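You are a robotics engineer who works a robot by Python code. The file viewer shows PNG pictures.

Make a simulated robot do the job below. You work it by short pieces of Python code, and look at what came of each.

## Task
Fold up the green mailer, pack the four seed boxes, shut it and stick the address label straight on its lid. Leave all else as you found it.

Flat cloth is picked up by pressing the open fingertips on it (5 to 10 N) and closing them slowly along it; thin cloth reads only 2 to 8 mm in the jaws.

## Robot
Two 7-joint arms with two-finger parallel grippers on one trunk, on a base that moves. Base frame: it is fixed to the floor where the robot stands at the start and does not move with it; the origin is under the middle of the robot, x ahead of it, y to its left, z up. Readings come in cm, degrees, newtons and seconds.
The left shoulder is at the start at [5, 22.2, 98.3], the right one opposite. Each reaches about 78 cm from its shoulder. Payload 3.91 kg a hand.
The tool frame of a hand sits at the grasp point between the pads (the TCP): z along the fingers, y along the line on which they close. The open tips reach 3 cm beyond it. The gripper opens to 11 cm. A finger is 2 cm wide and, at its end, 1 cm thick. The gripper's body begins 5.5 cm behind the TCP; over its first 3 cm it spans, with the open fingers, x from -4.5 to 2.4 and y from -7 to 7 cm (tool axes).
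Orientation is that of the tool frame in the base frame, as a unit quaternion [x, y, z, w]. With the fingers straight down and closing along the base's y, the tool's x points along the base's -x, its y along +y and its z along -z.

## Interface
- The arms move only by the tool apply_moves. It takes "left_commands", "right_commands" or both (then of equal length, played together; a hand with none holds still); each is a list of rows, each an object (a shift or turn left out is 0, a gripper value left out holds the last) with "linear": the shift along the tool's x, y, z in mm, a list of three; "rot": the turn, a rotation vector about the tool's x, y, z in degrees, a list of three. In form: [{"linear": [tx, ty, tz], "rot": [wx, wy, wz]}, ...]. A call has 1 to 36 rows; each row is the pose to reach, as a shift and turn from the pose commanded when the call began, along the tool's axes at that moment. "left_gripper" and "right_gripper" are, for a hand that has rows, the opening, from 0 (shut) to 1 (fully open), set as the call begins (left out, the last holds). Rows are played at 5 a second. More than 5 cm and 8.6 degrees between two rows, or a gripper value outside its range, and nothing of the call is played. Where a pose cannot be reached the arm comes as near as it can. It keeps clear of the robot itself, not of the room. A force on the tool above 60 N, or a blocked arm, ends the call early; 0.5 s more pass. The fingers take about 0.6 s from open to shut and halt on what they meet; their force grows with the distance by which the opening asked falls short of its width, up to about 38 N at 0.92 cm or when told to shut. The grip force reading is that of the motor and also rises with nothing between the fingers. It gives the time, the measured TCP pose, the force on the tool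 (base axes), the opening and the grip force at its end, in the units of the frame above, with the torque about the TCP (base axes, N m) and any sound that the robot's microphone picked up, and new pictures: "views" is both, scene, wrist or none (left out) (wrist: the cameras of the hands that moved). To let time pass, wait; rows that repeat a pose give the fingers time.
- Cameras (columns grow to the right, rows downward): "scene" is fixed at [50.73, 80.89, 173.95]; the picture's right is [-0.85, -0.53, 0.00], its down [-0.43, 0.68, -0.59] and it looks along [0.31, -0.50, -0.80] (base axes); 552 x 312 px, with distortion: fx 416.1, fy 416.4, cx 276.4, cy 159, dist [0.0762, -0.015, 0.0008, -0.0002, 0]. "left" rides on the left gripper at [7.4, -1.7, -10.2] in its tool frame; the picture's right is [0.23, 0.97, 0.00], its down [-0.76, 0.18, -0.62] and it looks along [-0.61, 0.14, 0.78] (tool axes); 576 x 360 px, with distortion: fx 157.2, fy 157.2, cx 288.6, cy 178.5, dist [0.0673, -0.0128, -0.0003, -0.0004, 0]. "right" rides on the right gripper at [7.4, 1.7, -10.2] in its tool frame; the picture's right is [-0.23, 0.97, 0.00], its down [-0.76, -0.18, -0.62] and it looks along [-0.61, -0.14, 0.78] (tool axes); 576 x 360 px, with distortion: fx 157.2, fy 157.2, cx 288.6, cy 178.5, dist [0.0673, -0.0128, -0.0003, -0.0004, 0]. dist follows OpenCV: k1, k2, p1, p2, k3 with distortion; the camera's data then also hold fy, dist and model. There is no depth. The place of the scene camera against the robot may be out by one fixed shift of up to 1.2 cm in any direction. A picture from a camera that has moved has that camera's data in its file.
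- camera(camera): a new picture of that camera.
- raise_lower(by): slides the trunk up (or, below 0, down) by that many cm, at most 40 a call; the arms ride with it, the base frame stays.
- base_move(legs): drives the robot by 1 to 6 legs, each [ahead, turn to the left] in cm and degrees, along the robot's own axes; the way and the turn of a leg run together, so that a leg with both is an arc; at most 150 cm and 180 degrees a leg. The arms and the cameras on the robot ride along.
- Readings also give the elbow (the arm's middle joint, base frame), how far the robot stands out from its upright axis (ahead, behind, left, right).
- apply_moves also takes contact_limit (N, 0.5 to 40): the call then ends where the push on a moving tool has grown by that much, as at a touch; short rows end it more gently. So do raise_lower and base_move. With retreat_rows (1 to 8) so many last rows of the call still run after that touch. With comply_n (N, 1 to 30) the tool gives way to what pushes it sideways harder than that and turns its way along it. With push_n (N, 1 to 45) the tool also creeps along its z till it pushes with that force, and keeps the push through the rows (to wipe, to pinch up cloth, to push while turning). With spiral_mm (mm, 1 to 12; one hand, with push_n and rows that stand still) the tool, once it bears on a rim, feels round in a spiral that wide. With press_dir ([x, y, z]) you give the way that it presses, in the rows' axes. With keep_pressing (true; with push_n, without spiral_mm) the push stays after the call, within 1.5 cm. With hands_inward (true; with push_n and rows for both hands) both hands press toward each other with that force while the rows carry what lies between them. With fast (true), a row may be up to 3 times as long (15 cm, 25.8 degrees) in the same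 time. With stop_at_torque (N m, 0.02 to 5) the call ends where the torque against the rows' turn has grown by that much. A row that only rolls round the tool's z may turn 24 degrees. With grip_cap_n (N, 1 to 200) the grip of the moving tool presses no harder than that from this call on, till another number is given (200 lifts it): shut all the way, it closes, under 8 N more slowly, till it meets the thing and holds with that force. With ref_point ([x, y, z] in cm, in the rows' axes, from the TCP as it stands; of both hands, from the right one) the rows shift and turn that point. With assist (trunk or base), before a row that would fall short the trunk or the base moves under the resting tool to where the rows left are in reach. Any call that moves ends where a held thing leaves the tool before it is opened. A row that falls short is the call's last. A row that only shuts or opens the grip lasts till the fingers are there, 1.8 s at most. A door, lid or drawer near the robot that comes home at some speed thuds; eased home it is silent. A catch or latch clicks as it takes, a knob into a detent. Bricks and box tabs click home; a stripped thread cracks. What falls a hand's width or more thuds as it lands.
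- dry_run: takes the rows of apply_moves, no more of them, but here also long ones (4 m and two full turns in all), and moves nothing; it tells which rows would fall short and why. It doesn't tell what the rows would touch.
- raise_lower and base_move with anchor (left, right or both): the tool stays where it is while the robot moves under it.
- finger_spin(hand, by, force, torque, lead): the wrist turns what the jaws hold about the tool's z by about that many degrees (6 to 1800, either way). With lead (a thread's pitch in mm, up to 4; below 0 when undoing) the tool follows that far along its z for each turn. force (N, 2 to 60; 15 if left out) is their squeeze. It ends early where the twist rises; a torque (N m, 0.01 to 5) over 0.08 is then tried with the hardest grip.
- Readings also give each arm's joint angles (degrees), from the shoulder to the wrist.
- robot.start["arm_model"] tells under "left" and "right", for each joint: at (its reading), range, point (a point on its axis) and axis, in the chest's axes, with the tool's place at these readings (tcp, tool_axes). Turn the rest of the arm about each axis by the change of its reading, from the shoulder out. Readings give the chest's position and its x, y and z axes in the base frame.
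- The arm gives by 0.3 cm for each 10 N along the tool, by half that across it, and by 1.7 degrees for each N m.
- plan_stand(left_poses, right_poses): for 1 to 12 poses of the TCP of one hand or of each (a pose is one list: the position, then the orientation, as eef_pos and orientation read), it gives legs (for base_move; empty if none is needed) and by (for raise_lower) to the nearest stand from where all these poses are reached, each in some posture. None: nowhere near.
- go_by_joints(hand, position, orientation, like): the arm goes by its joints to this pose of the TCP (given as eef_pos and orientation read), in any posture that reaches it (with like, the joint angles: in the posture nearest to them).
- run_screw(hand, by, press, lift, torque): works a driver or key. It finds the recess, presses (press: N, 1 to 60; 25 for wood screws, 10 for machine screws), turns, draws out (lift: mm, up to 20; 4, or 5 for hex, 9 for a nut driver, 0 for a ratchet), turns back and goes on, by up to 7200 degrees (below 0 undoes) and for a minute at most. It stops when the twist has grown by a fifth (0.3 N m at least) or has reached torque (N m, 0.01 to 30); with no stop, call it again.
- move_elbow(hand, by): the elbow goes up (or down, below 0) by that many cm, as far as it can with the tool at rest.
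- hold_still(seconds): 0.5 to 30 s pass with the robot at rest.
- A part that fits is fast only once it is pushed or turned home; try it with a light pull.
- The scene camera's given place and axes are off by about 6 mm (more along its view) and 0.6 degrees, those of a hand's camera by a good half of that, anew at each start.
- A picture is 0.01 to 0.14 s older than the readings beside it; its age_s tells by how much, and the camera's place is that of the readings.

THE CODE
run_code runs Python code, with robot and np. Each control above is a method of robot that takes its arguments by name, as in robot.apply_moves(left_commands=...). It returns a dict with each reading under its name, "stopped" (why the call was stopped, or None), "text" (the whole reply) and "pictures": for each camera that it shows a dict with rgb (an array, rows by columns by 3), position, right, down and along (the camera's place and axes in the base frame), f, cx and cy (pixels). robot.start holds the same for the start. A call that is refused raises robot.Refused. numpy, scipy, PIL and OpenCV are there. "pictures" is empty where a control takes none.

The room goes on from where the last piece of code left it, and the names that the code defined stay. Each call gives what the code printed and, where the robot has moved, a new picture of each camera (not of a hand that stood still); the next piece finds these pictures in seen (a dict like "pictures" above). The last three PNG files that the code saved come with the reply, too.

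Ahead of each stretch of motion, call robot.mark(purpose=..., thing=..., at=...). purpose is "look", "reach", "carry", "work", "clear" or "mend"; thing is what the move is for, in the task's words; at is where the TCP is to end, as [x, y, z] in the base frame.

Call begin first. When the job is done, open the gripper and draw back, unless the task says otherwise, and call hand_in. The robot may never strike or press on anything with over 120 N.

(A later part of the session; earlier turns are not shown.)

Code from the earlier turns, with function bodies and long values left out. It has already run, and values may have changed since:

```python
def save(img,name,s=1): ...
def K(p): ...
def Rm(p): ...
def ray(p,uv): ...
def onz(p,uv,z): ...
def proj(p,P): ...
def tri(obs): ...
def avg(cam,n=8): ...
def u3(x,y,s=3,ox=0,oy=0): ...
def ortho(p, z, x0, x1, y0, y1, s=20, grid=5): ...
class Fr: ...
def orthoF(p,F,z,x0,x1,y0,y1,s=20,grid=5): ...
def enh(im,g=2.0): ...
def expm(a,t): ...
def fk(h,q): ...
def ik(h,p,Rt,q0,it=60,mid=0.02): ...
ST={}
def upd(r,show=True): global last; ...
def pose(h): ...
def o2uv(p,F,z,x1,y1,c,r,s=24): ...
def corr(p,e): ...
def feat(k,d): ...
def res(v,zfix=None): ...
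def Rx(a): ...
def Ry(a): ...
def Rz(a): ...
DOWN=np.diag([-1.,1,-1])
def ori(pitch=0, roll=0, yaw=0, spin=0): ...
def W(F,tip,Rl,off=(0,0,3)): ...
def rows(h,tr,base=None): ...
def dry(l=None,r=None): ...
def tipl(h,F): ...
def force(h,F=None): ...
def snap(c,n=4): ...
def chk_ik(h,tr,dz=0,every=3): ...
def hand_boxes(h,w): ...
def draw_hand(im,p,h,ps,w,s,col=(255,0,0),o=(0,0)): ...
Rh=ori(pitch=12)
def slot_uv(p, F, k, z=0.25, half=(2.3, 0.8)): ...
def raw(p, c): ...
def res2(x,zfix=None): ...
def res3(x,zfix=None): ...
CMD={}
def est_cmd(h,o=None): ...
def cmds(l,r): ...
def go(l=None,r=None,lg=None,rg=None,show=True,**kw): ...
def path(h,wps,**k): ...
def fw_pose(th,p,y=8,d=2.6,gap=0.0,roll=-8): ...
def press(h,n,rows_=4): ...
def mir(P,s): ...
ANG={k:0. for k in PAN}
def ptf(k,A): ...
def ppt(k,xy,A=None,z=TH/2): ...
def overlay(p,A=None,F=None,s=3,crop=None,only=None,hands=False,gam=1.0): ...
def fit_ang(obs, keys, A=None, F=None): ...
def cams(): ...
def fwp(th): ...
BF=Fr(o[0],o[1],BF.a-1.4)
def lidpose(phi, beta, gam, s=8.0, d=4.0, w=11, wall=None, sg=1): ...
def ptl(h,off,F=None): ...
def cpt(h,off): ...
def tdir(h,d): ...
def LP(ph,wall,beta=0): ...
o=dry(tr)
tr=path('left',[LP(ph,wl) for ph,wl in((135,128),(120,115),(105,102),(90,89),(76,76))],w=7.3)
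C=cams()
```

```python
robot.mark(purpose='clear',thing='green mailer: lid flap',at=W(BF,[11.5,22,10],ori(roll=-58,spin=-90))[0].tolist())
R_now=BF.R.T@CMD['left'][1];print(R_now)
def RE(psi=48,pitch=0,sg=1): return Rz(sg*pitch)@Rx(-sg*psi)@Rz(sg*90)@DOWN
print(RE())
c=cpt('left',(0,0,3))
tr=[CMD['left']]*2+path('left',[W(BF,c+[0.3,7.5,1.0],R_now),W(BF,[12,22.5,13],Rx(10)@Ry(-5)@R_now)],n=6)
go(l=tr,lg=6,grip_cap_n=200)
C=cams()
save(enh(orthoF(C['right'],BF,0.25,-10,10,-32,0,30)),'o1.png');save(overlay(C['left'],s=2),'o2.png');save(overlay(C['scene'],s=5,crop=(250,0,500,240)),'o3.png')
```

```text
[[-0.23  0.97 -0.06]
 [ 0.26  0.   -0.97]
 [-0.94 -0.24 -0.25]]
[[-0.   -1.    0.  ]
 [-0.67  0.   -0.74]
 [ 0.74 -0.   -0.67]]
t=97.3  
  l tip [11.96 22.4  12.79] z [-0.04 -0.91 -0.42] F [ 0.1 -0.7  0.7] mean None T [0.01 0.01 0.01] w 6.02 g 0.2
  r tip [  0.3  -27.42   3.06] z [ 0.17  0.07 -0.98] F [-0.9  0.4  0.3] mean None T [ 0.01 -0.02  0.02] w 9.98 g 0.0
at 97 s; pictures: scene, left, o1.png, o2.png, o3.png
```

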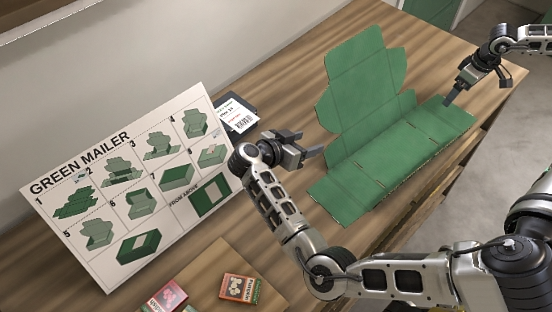

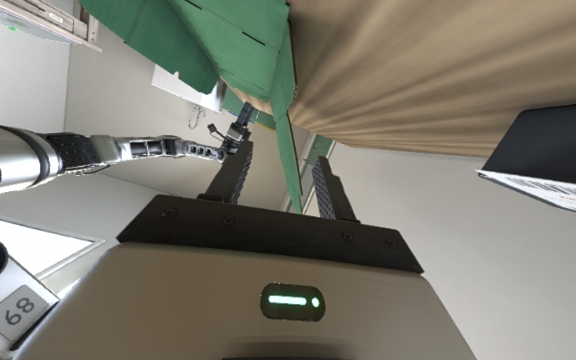

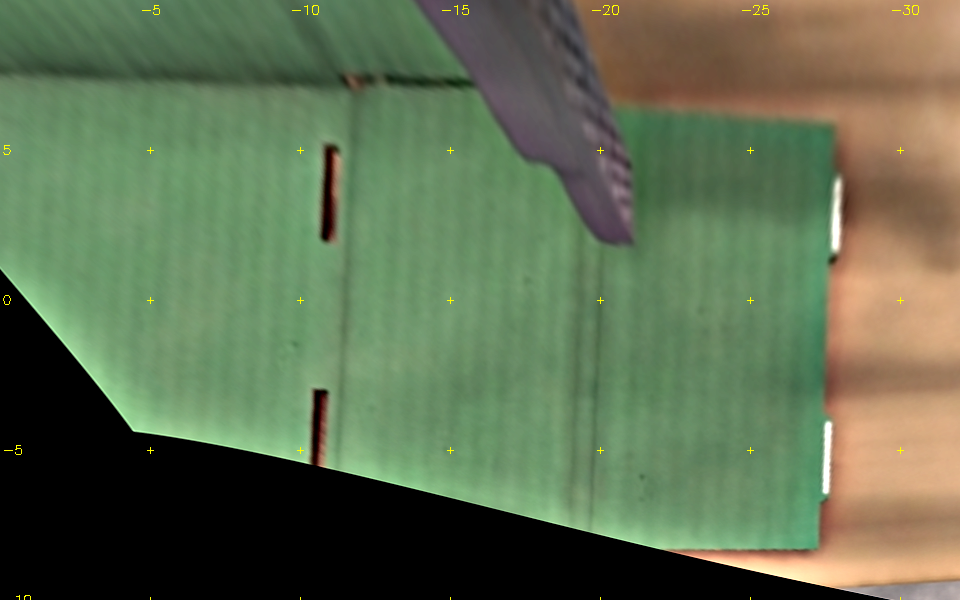

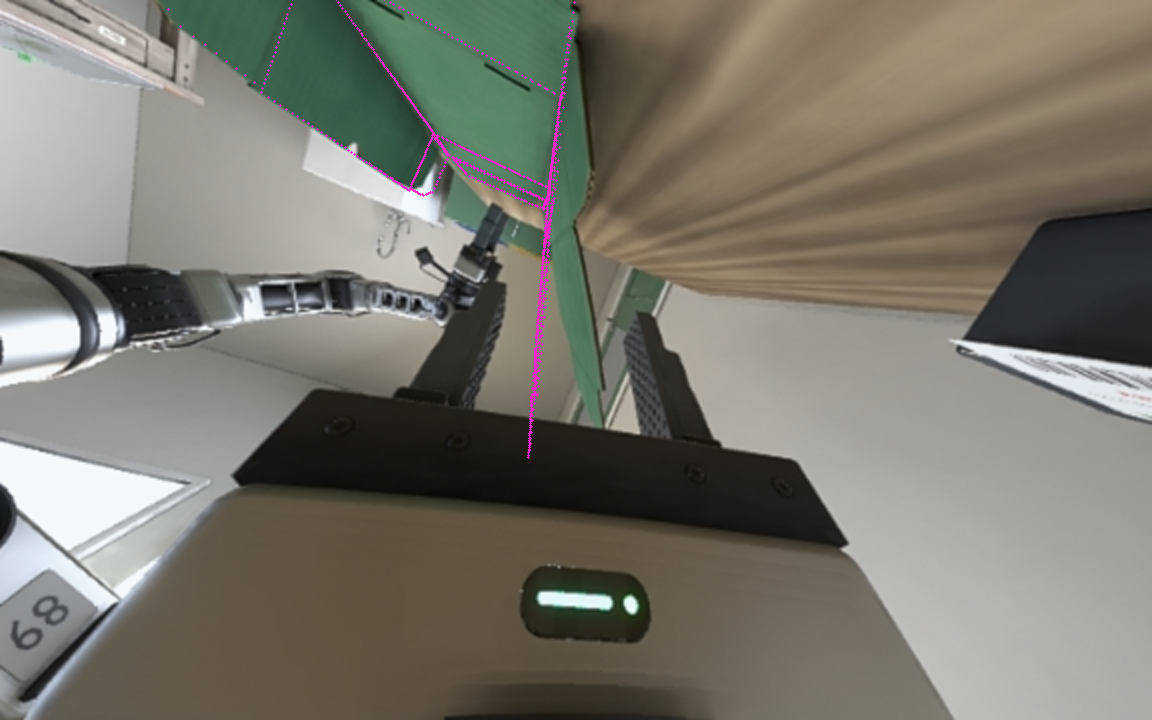

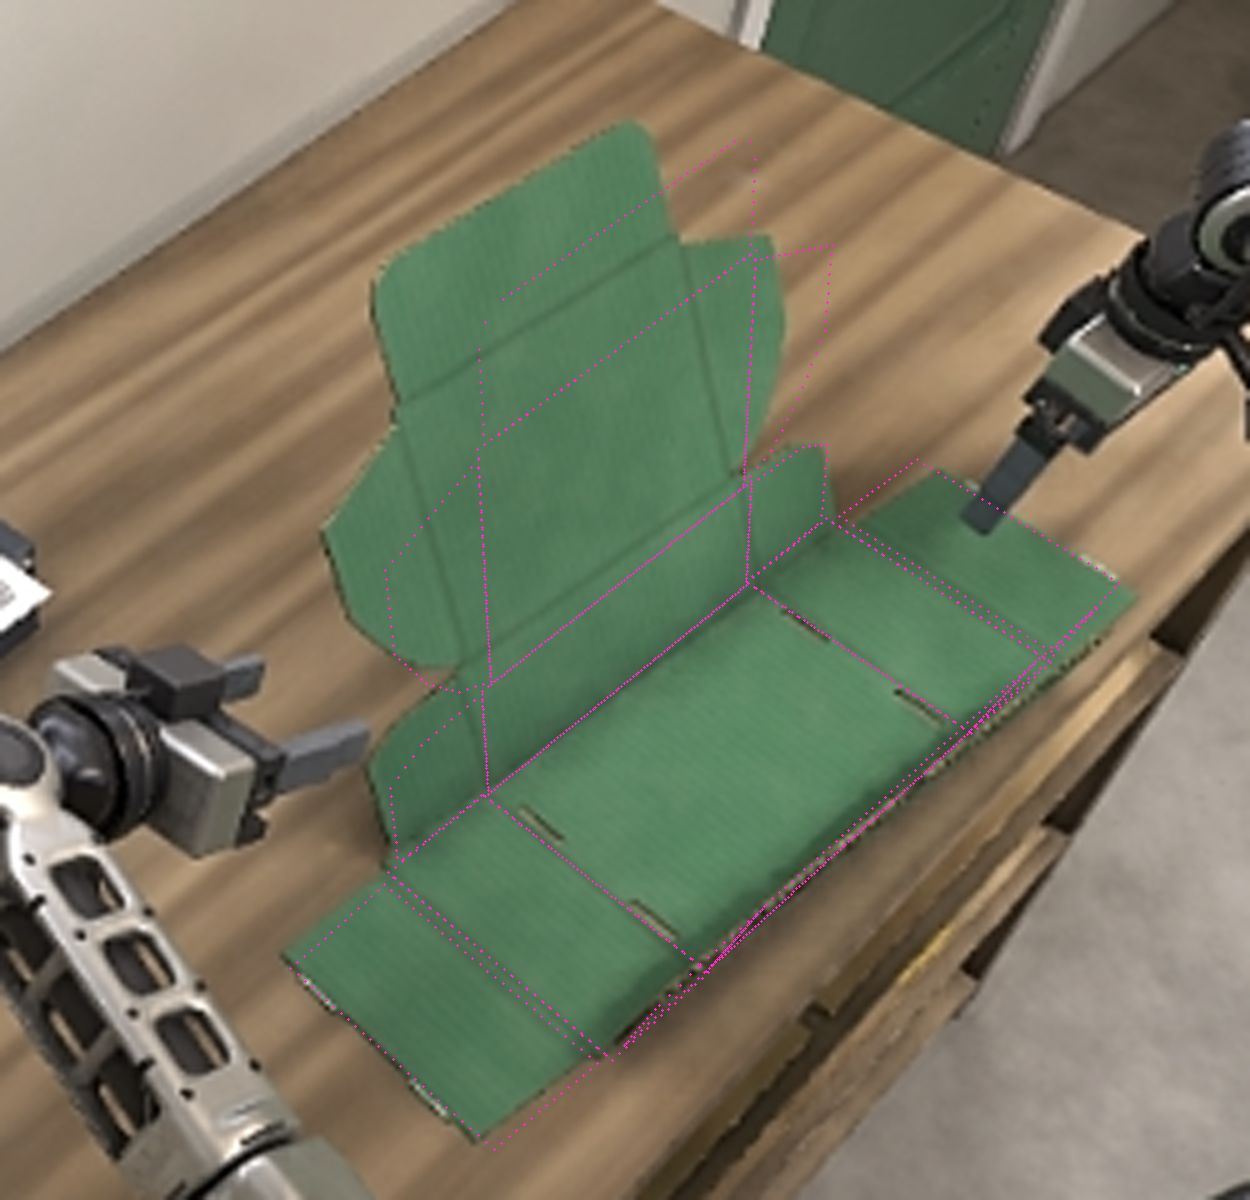

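```python
o=BF.w([-0.07,0.08,0]);BF=Fr(o[0],o[1],BF.a-2.2)
s_=C['scene'];ANG.update(B=64,L=0)
a=fit_ang([(s_,'L',(30.36,10.3),u3(400,405,5,250,0)),(s_,'L',(30.36,-10.3),u3(676,236,5,250,0)),(s_,'B',(15.3,-10.77),u3(741,467,5,250,0)),(s_,'B',(15.3,10.77),u3(465,665,5,250,0)),(s_,'Dl',(27.3,17.58),u3(322,540,5,250,0))],['B','L','Dl']);ANG.update(a)
def RE(psi=48,pitch=0,sg=1): return Rz(sg*pitch)@Rx(-sg*psi)@Rz(-sg*90)@DOWN
def touch(k,xy,A,Rl,gap=0.0,w=0.3):
    # tip centre such that the shut fingertips bear on the outer face of panel k at flat point xy
    Rr,t=ptf(k,A);n=-Rr[:,2];P=ppt(k,xy,A,z=0)
    hx=Rl[:,0]@n;hy=Rl[:,1]@n
    return P+n*(0.9*abs(hx)+(0.95+w/2)*abs(hy)+gap)
def earpath(k,betas,wall,Rl,r=5.6,h=3.0,gap0=0.7):
    sg=1 if k[-1]=='l' else -1;f=1 if k[1]=='B' else -1;out=[]
    for i,(b,wl) in enumerate(zip(betas,wall)):
        A=dict(ANG);A[k]=b;A[k[1]]=wl
        out.append(W(BF,touch(k,(f*(7.68+h),sg*(11.5+r)),A,Rl,gap=gap0*(i==0)),Rl))
    return out
bet=[0,8,22,38,54,70,86,102,116,128,136]
Re=RE(48,4)
eb=earpath('EBl',bet,np.interp(bet,[0,20,60,90,136],[ANG['B'],ANG['B']+14,ANG['B']+7,ANG['B'],ANG['B']-8]),Re,gap0=1.0)
for p,Rr in eb: print(BF.l(p+3*Rr[:,2]))
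tr_l=path('left',[W(BF,[12.3,21.5,7],RE(53,2)),eb[0]],n=10)
Rh2=ori(pitch=8)
tr_r=path('right',[W(BF,[0.3,-9,3],Rh2),W(BF,[0.3,-6.3,0.8],Rh2)],n=10)
dry(tr_l+eb,tr_r)
```

```text
{'B': np.float64(64.8), 'L': np.float64(-5.2), 'Dl': np.float64(5.3)} res [ 0.4  1.1 -0.4  0.3 -1.8  3.   0.9  0.6  0.2 -1.4]
[11.1  17.1   1.83]
[ 9.29 17.24  2.74]
[ 7.56 17.24  3.22]
[ 6.22 16.83  3.6 ]
[ 5.02 15.91  4.09]
[ 4.19 14.53  4.65]
[ 3.88 12.78  5.14]
[ 4.05 11.11  5.39]
[4.46 9.84 5.43]
[5.03 8.78 5.31]
[5.52 8.11 5.13]
dry: every row is in reach
at 97 s; pictures: scene
```

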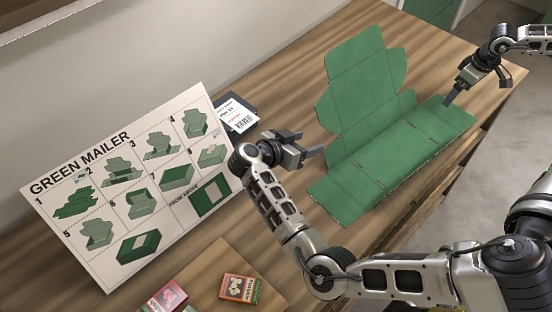

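```python
eb=earpath('EBl',bet,np.interp(bet,[0,20,60,90,136],[ANG['B'],ANG['B']+14,ANG['B']+7,ANG['B'],ANG['B']-8]),Re,gap0=1.3)
tr_l=path('left',[W(BF,[12.8,21.8,7],RE(53,2)),eb[0]],n=10)
robot.mark(purpose='reach',thing='green mailer: floor and left back ear',at=eb[0][0].tolist())
go(tr_l,tr_r,lg=0.3,rg=9)
press('right',20)
robot.mark(purpose='work',thing='green mailer: left back ear',at=eb[-1][0].tolist())
go(l=eb[1:]+[eb[-1]]*3)
C=cams();ANG.update(EBl=136);A=dict(ANG,B=57)
save(overlay(C['right'],A,s=2),'o1.png');save(overlay(C['left'],A,s=2),'o2.png');save(overlay(C['scene'],A,s=5,crop=(250,0,500,240)),'o3.png')
```

```text
t=99.6  
  l tip [11.23 17.06  1.7 ] z [ 0.05 -0.74 -0.67] F [-0.   0.4 -0.7] mean None T [0.02 0.02 0.01] w 0.28 g 0.0
  r tip [ 0.39 -6.46  0.59] z [ 0.14  0.   -0.99] F [-0.4  0.1 -0.4] mean None T [ 0.01 -0.02 -0.03] w 8.97 g 0.0
t=100.6  {'right_still pressing with': 20}
  l tip [11.04 17.08  1.83] z [ 0.05 -0.74 -0.67] F [0.4 0.4 0.6] mean [-0.29 -0.12  0.06] T [ 0.03  0.01 -0.01] w 0.28 g 0.1
  r tip [ 0.41 -6.4   0.41] z [ 0.14 -0.   -0.99] F [-4.5 -3.1 19.5] mean [-2.7  -2.06 14.25] T [-0.15  0.27  0.  ] w 8.97 g 0.1
t=104.3  {'right_still pressing with': 20}
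  l tip [5.49 8.2  5.22] z [ 0.05 -0.74 -0.67] F [-0.4  0.6  1.1] mean [0.07 0.88 0.58] T [-0.05 -0.04 -0.03] w 0.28 g 0.0
  r tip [ 0.41 -6.4   0.41] z [ 0.14 -0.   -0.99] F [-2.5 -2.9 19.2] mean [-3.47 -2.76 19.12] T [-0.14  0.24 -0.02] w 8.97 g 0.1
at 104 s; pictures: scene, right, left, o1.png, o2.png, o3.png
```

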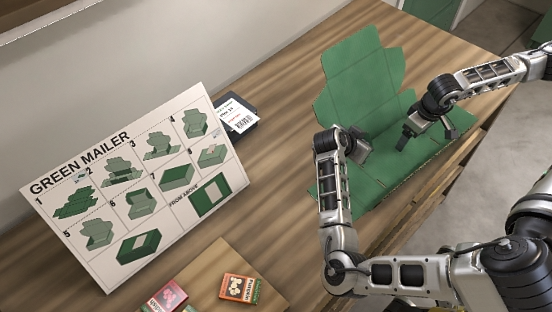

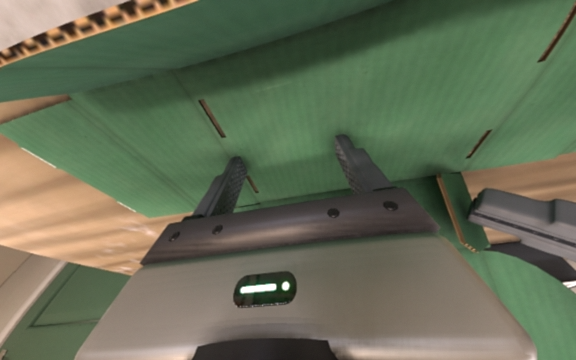

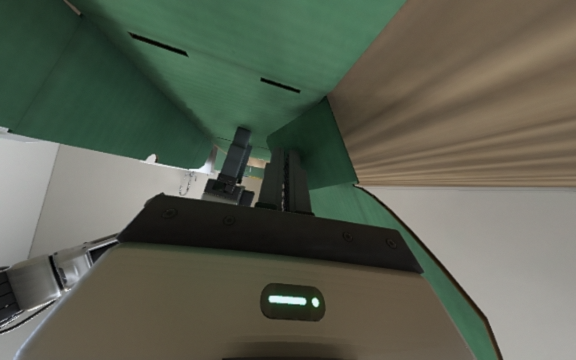

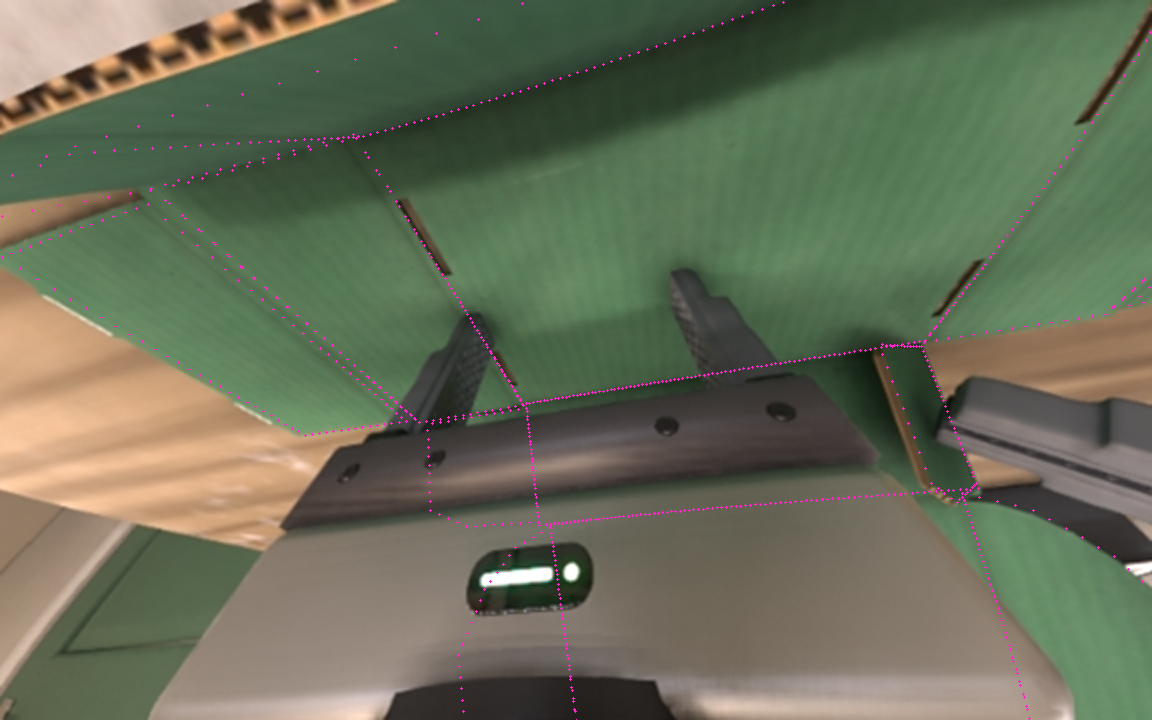

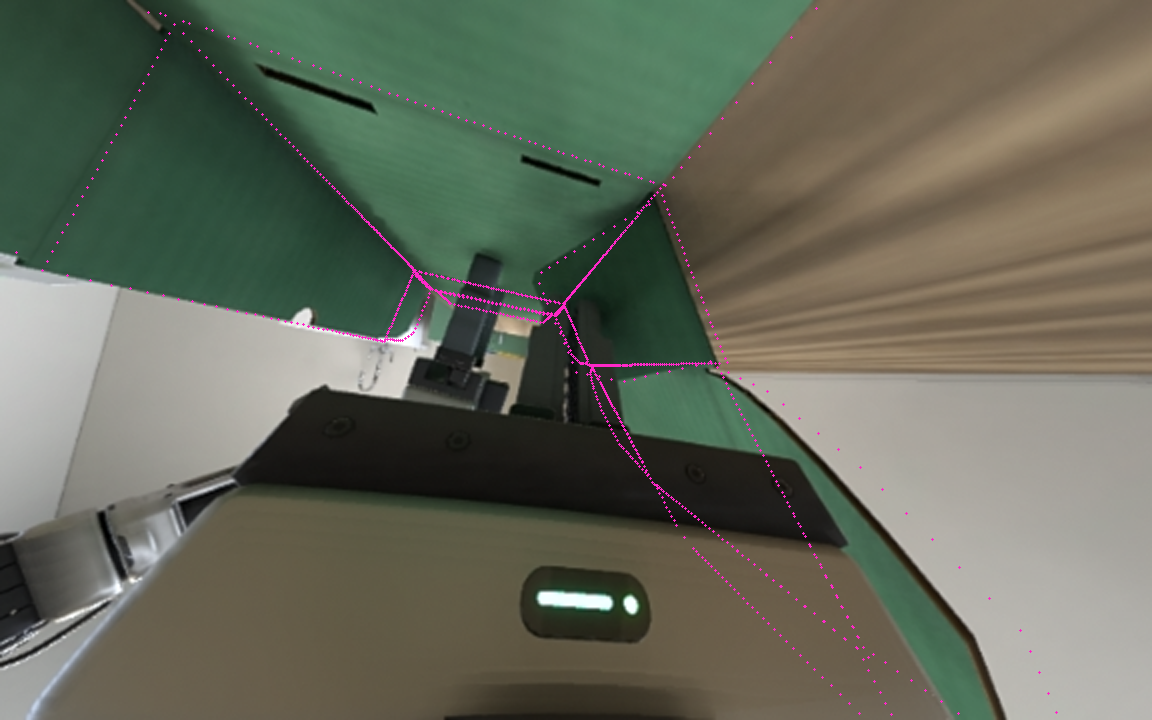

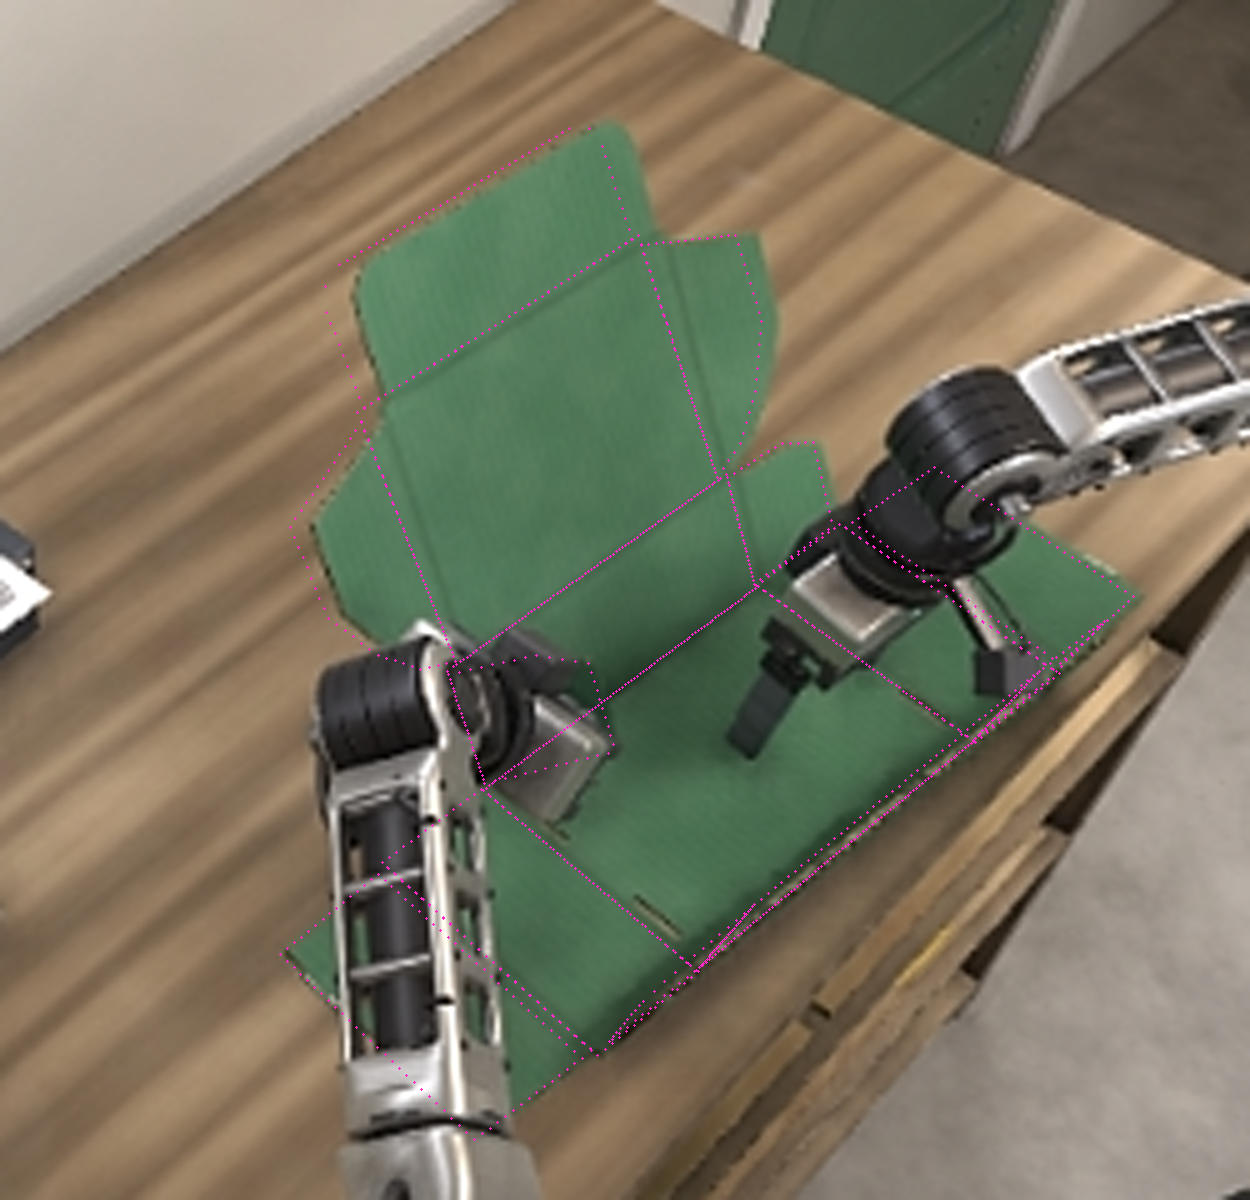

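```python
o=BF.w([0,-0.12,0]);BF=Fr(o[0],o[1],BF.a)
Rf=RE(48,0)
bet=[0,8,22,38,54,70,86,102,116,128,138]
ef=earpath('EFl',bet,np.interp(bet,[0,20,60,90,138],[80,91,87,81,75]),Rf,gap0=1.2)
tr=path('left',[W(BF,[4.3,10.5,5.4],Re),W(BF,[3.0,15.0,5.0],Re),W(BF,[-3.5,20.8,4.3],Rf),W(BF,[-10.3,21.0,3.8],Rf),ef[0]],v=3.2)
o=dry(tr+ef[1:])
if 'every row' in o['text']:
    robot.mark(purpose='reach',thing='green mailer: left front ear',at=ef[0][0].tolist())
    go(l=tr)
    robot.mark(purpose='work',thing='green mailer: left front ear',at=ef[-1][0].tolist())
    go(l=ef[1:]+[ef[-1]]*3)
    C=cams();ANG.update(EBl=76,EFl=138);A=dict(ANG,F=76)
    save(overlay(C['right'],A,s=2),'o1.png');save(overlay(C['left'],A,s=2),'o2.png');save(overlay(C['scene'],A,s=5,crop=(250,0,500,240)),'o3.png')
```

```text
dry: every row is in reach
t=106.9  {'right_still pressing with': 20}
  l tip [-10.71  17.08   2.78] z [ 0.   -0.74 -0.67] F [-0.2  2.7  1.7] mean None T [-0.03 -0.01  0.05] w 0.28 g 0.1
  r tip [ 0.41 -6.28  0.41] z [ 0.14 -0.   -0.99] F [-3.5 -3.  19.9] mean None T [-0.09  0.23  0.06] w 8.97 g 0.1
t=109.6  {'right_still pressing with': 20}
  l tip [-3.9   8.05  4.23] z [ 0.   -0.74 -0.67] F [0.1 1.  0.7] mean [0.05 0.59 0.46] T [-0.03 -0.07  0.02] w 0.27 g 0.0
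  r tip [ 0.42 -6.28  0.41] z [ 0.14 -0.   -0.99] F [-3.2 -3.  21.3] mean [-3.46 -2.31 20.79] T [-0.15  0.22 -0.03] w 8.97 g 0.1
at 110 s; pictures: scene, left, o1.png, o2.png, o3.png
```

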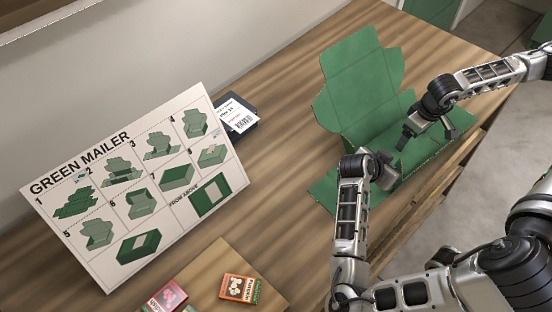

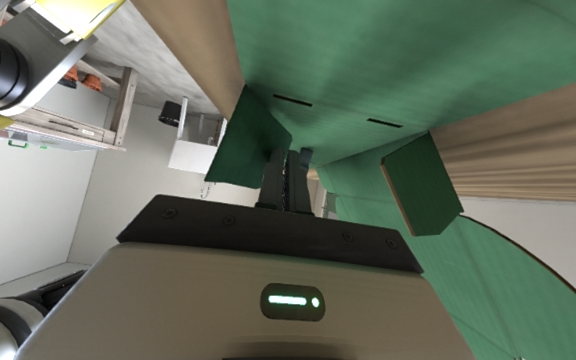

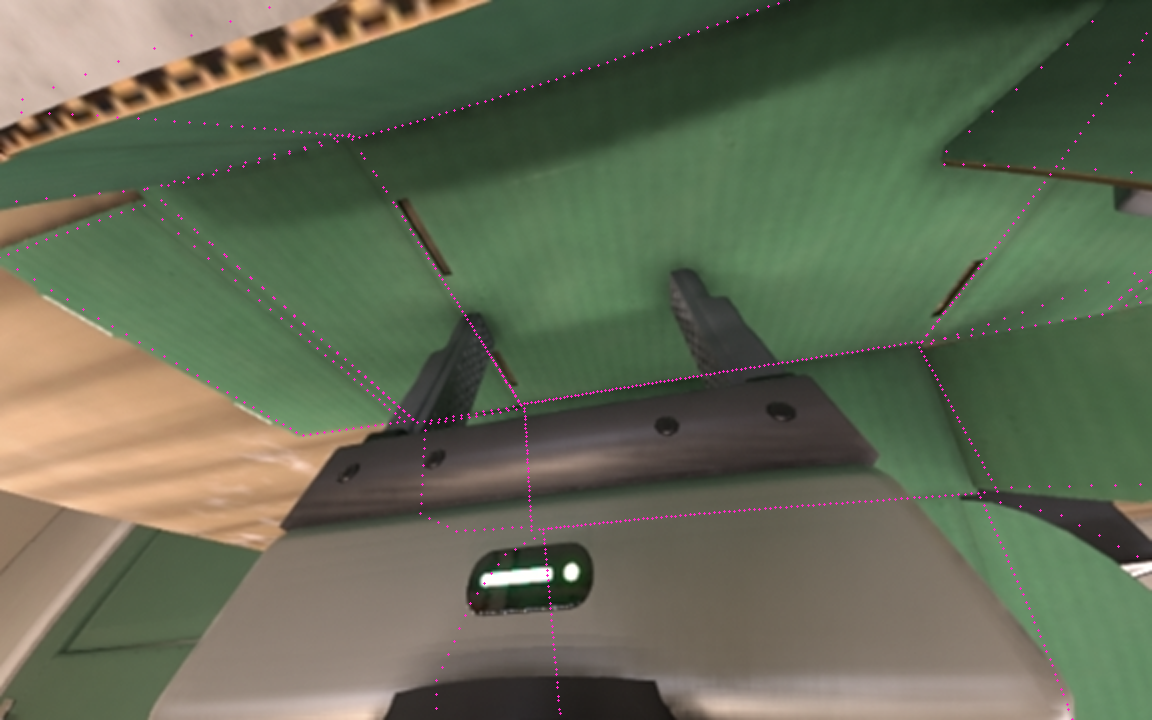

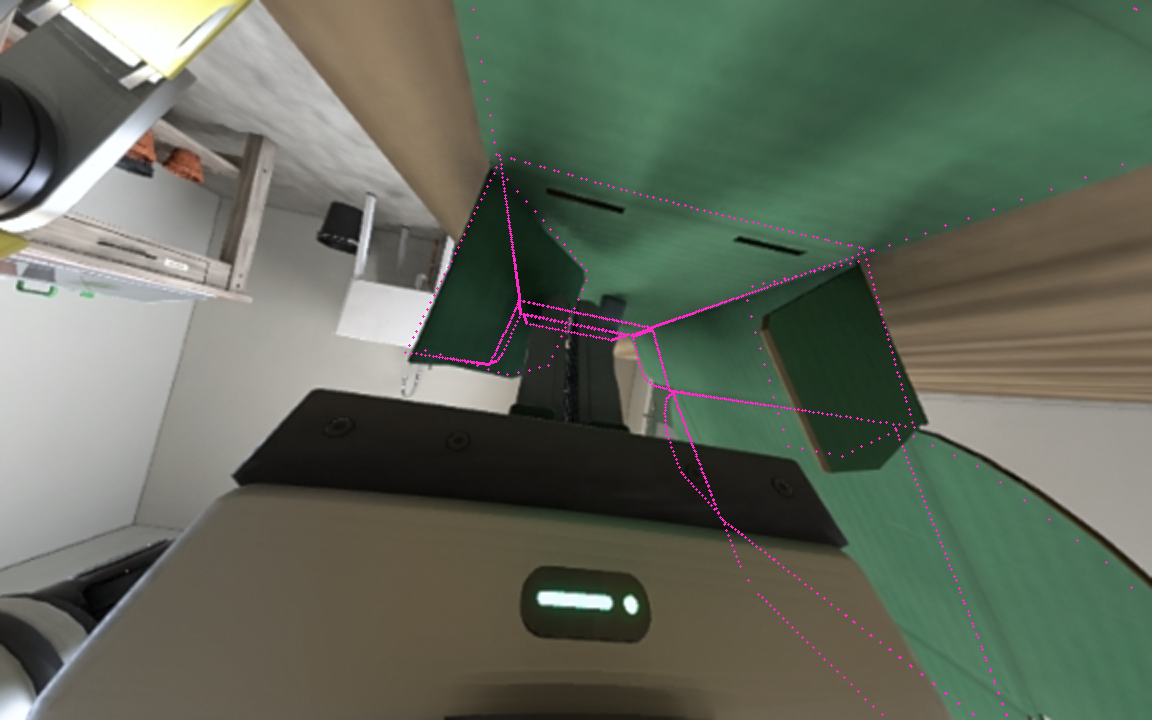

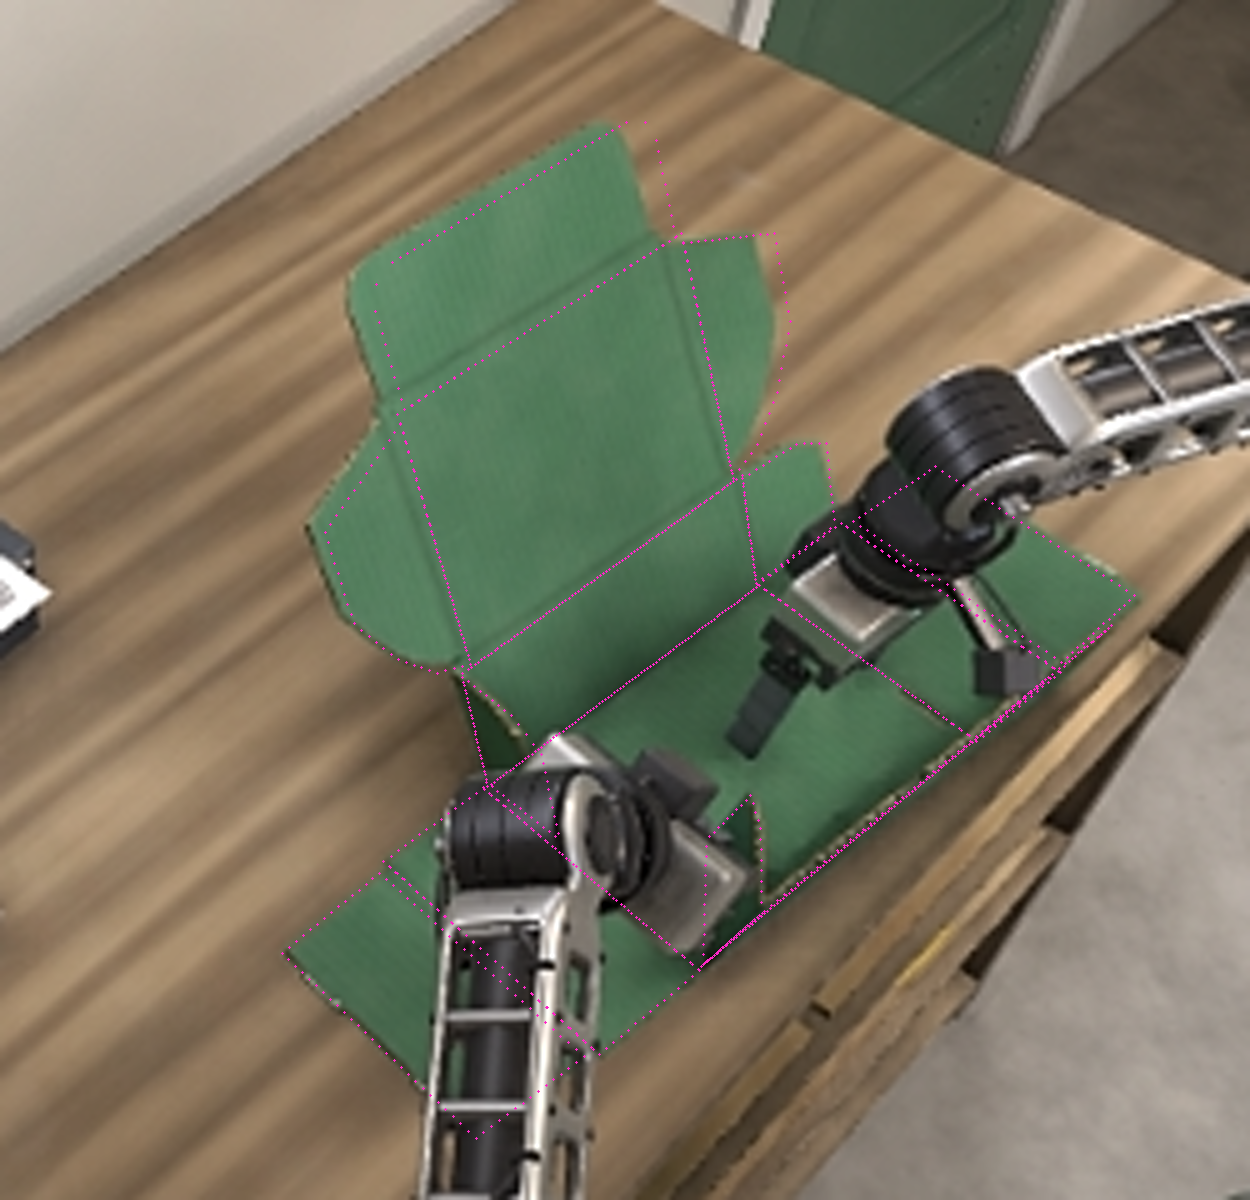

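```python
ANG.update(B=60.5,L=-5,EBl=72,EFl=74,F=77)
def attach(k,A0,tip,Rl,A):
    # hand pose that rides with panel k: given for angles A0, wanted for angles A
    R0_,t0=ptf(k,A0);R1_,t1=ptf(k,A);M=R1_@R0_.T
    return M@(np.array(tip,float)-t0)+t1,M@Rl
AF=dict(ANG,B=90,EBl=90)
def earhold(wall,beta,back=0):
    t,Rl=attach('EBl',AF,[3.2,11.5,2.2],ori(pitch=22),dict(ANG,B=wall,EBl=beta));return W(BF,t-back*Rl[:,2],Rl)
pre=earhold(ANG['B'],ANG['EBl'],5.5);print(BF.l(pre[0]+3*pre[1][:,2]),BF.R.T@pre[1])
tr=path('left',[W(BF,[-2.6,11.5,5.2],Rf),W(BF,[-2.0,16.0,7.0],RE(44,0)),W(BF,[0.5,17.5,11],Rx(-22)@Rz(-55)@DOWN),pre],w=7)
o=dry(tr+[earhold(ANG['B'],ANG['EBl']),earhold(75,85),earhold(91,100)])
if 'every row' in o['text']:
    robot.mark(purpose='reach',thing='green mailer: left back ear',at=earhold(ANG['B'],ANG['EBl'])[0].tolist())
    go(l=tr[:6]);go(l=tr[6:],lg=4.5)
    C=cams()
    save(overlay(C['right'],s=2),'o1.png');save(overlay(C['left'],s=2.5),'o2.png');save(overlay(C['scene'],s=5,crop=(250,0,500,240)),'o3.png')
```

```text
[ 5.8  13.52  9.43] [[-0.95  0.27 -0.15]
 [ 0.29  0.95 -0.12]
 [ 0.11 -0.15 -0.98]]
dry: every row is in reach
t=111.2  {'right_still pressing with': 20}
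  l tip [-1.04 16.46  8.67] z [ 0.03 -0.61 -0.79] F [-0.6 -0.5 -0.2] mean None T [-0.02 -0.02 -0.01] w 0.3 g 0.0
  r tip [ 0.42 -6.28  0.41] z [ 0.14 -0.   -0.99] F [-3.9 -2.6 20.5] mean None T [-0.16  0.24  0.  ] w 8.97 g 0.0
t=114.0  {'right_still pressing with': 20}
  l tip [ 5.65 13.6   9.42] z [-0.15 -0.11 -0.98] F [-0.2 -0.1 -0.7] mean None T [ 0.01 -0.01 -0.02] w 4.49 g 0.1
  r tip [ 0.42 -6.28  0.41] z [ 0.14 -0.   -0.99] F [-4.9 -3.4 20.7] mean None T [-0.14  0.24  0.  ] w 8.97 g 0.1
at 114 s; pictures: scene, left, o1.png, o2.png, o3.png
```

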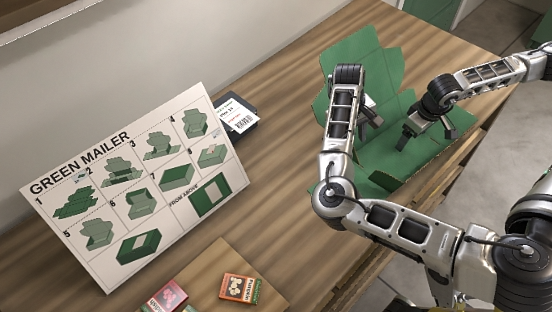

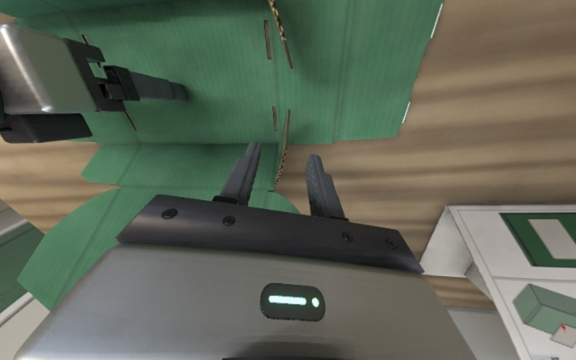

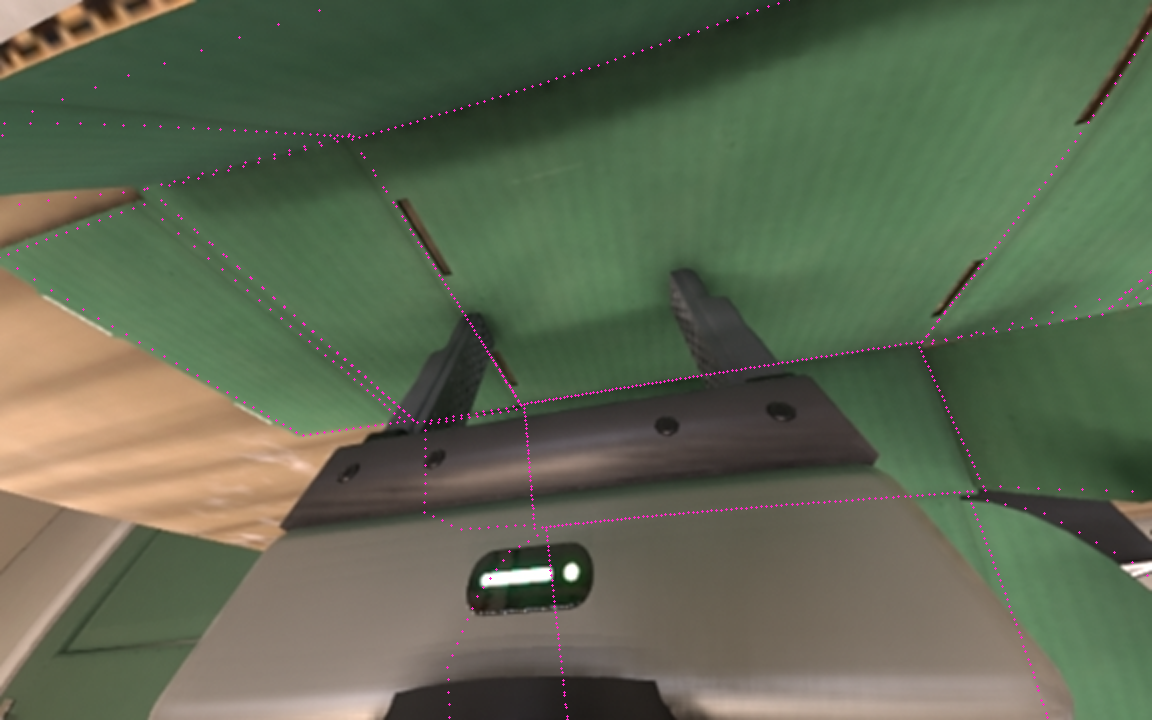

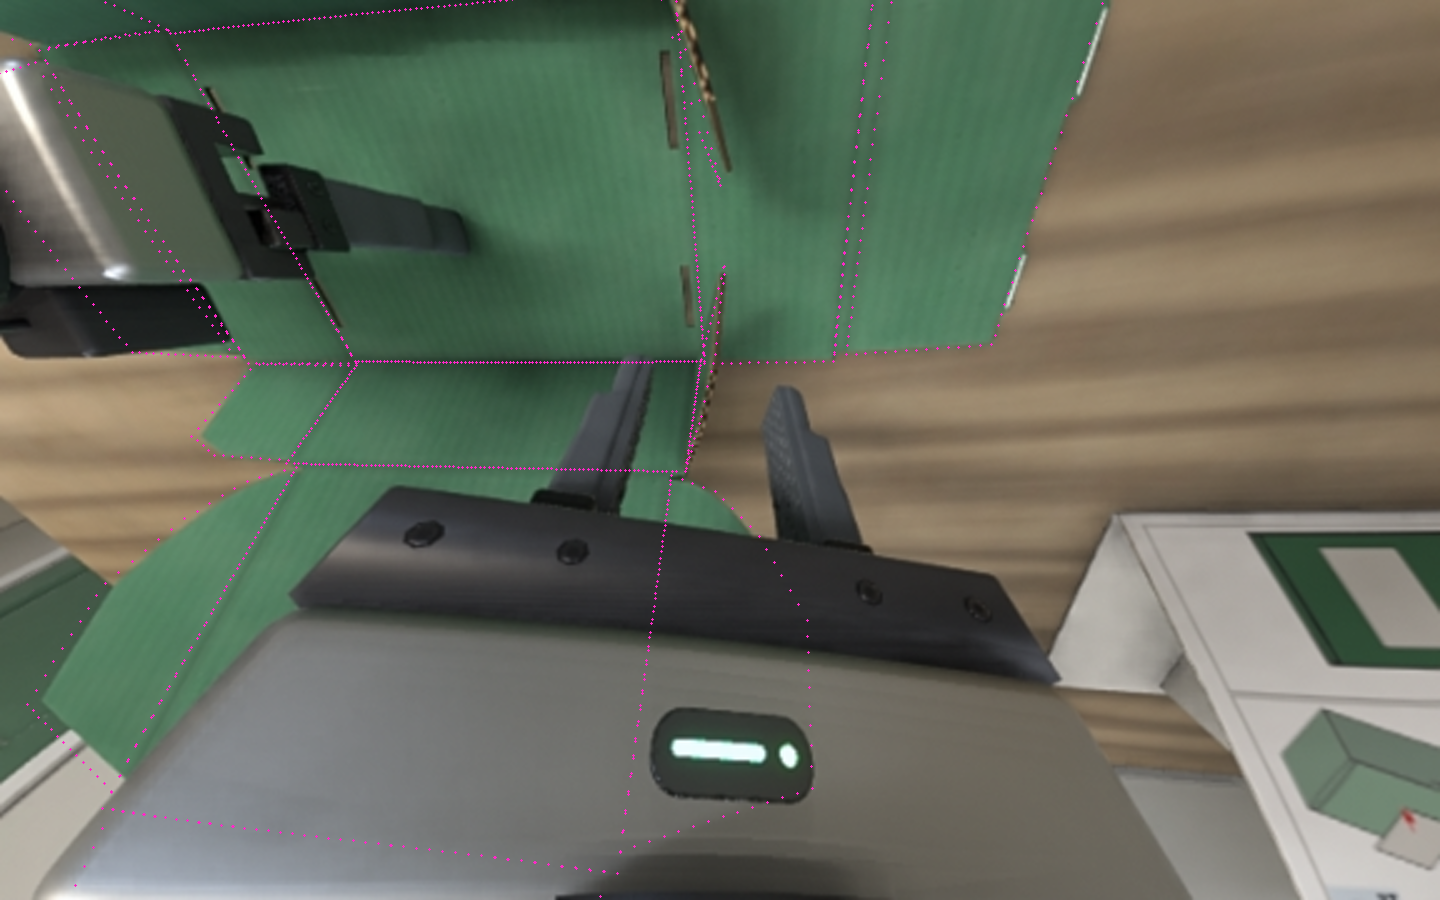

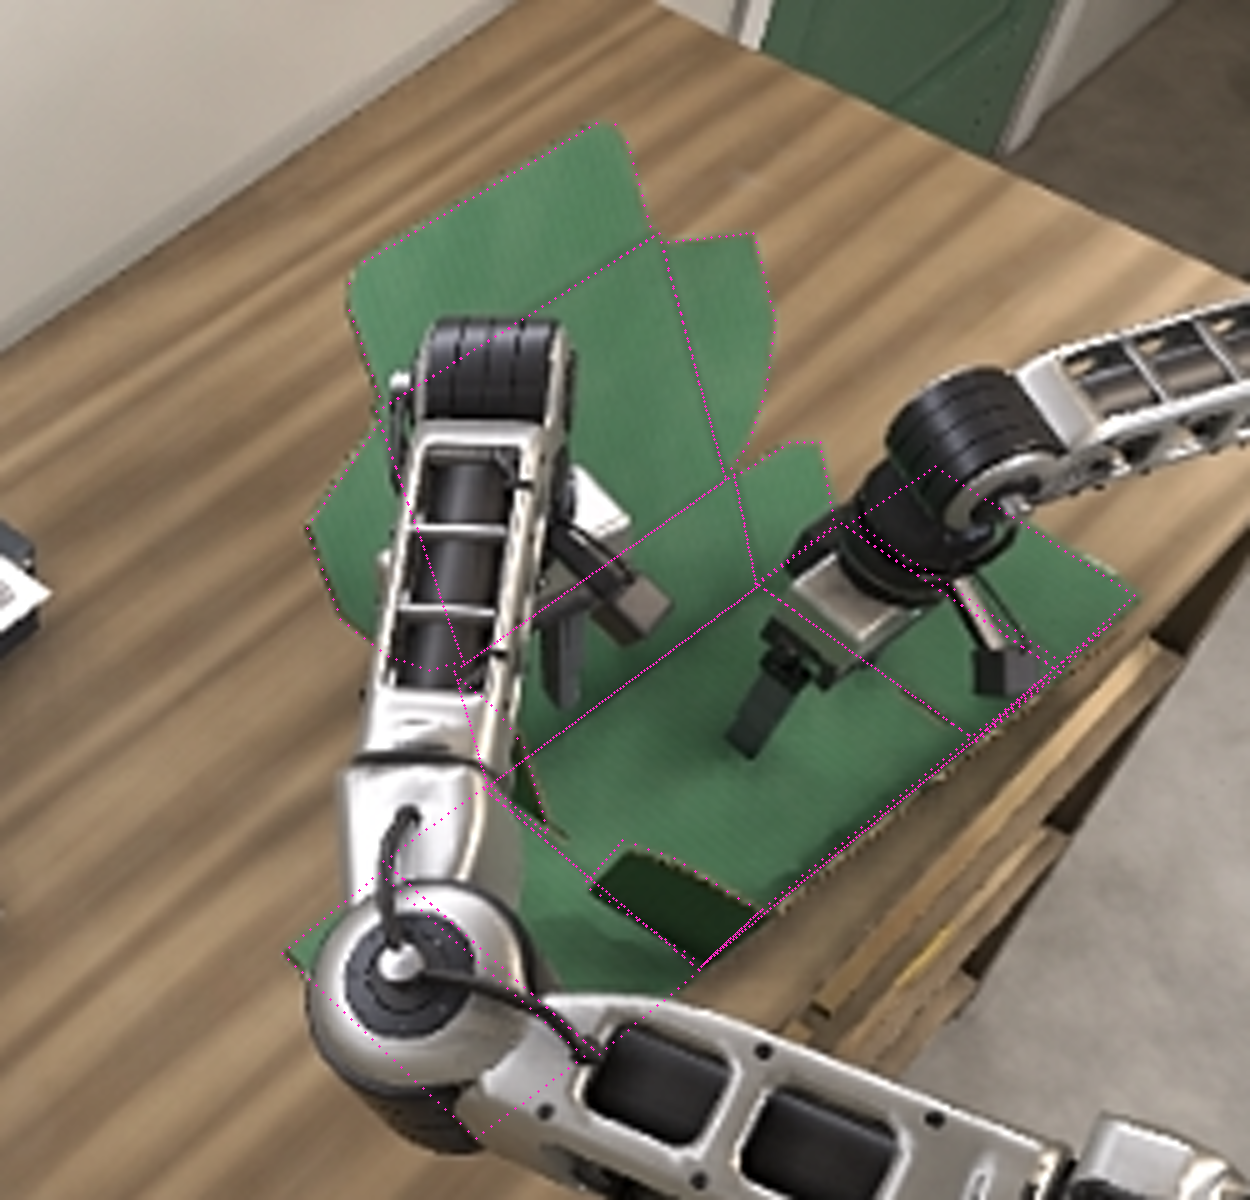

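```python
ANG.update(EFl=70,F=73)
g=earhold(ANG['B'],ANG['EBl'])
go(l=path('left',[g],n=4),lg=3.0)
go(l=[g]*3,lg=0)
tr=path('left',[earhold(70,78),earhold(80,87),earhold(89.5,96)],n=9)
robot.mark(purpose='work',thing='green mailer: hold the back wall upright by its ear',at=tr[-1][0].tolist())
go(l=tr+[tr[-1]]*3)
C=cams();ANG.update(B=89.5,EBl=96,L=-2)
save(overlay(C['left'],s=2),'o2.png');save(overlay(C['scene'],s=5,crop=(250,0,500,240)),'o3.png')
```

```text
t=115.2  {'right_still pressing with': 20}
  l tip [ 5.   12.83  3.98] z [-0.15 -0.12 -0.98] F [ 0.4  0.8 -0.5] mean None T [ 0.01 -0.03 -0.01] w 3.04 g 0.2
  r tip [ 0.43 -6.28  0.41] z [ 0.14 -0.   -0.99] F [-2.5 -2.1 19.2] mean None T [-0.16  0.17  0.02] w 8.97 g 0.0
t=116.1  {'right_still pressing with': 20}
  l tip [ 5.02 12.74  3.87] z [-0.15 -0.13 -0.98] F [ 0.8 -3.  -0.3] mean [-0.16 -2.66  0.58] T [-0.55 -0.02  0.2 ] w 0.19 g 38.0
  r tip [ 0.44 -6.25  0.41] z [ 0.14  0.   -0.99] F [-1.9 -2.4 19.3] mean [-3.75 -1.8  18.89] T [-0.16  0.2  -0.07] w 8.97 g 0.0
t=118.6  {'right_still pressing with': 20}
  l tip [ 3.15 11.12  2.39] z [ 0.37  0.04 -0.93] F [ 1.  -2.6  1. ] mean [ 0.19 -2.94  2.73] T [ 0.24 -0.13 -0.21] w 0.19 g 38.6
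  r tip [ 0.43 -6.23  0.42] z [ 0.14 -0.   -0.99] F [-2.2 -0.5 20.7] mean [-2.47 -0.77 20.27] T [-0.16  0.19 -0.03] w 8.97 g 0.1
at 119 s; pictures: scene, left, o2.png, o3.png
```

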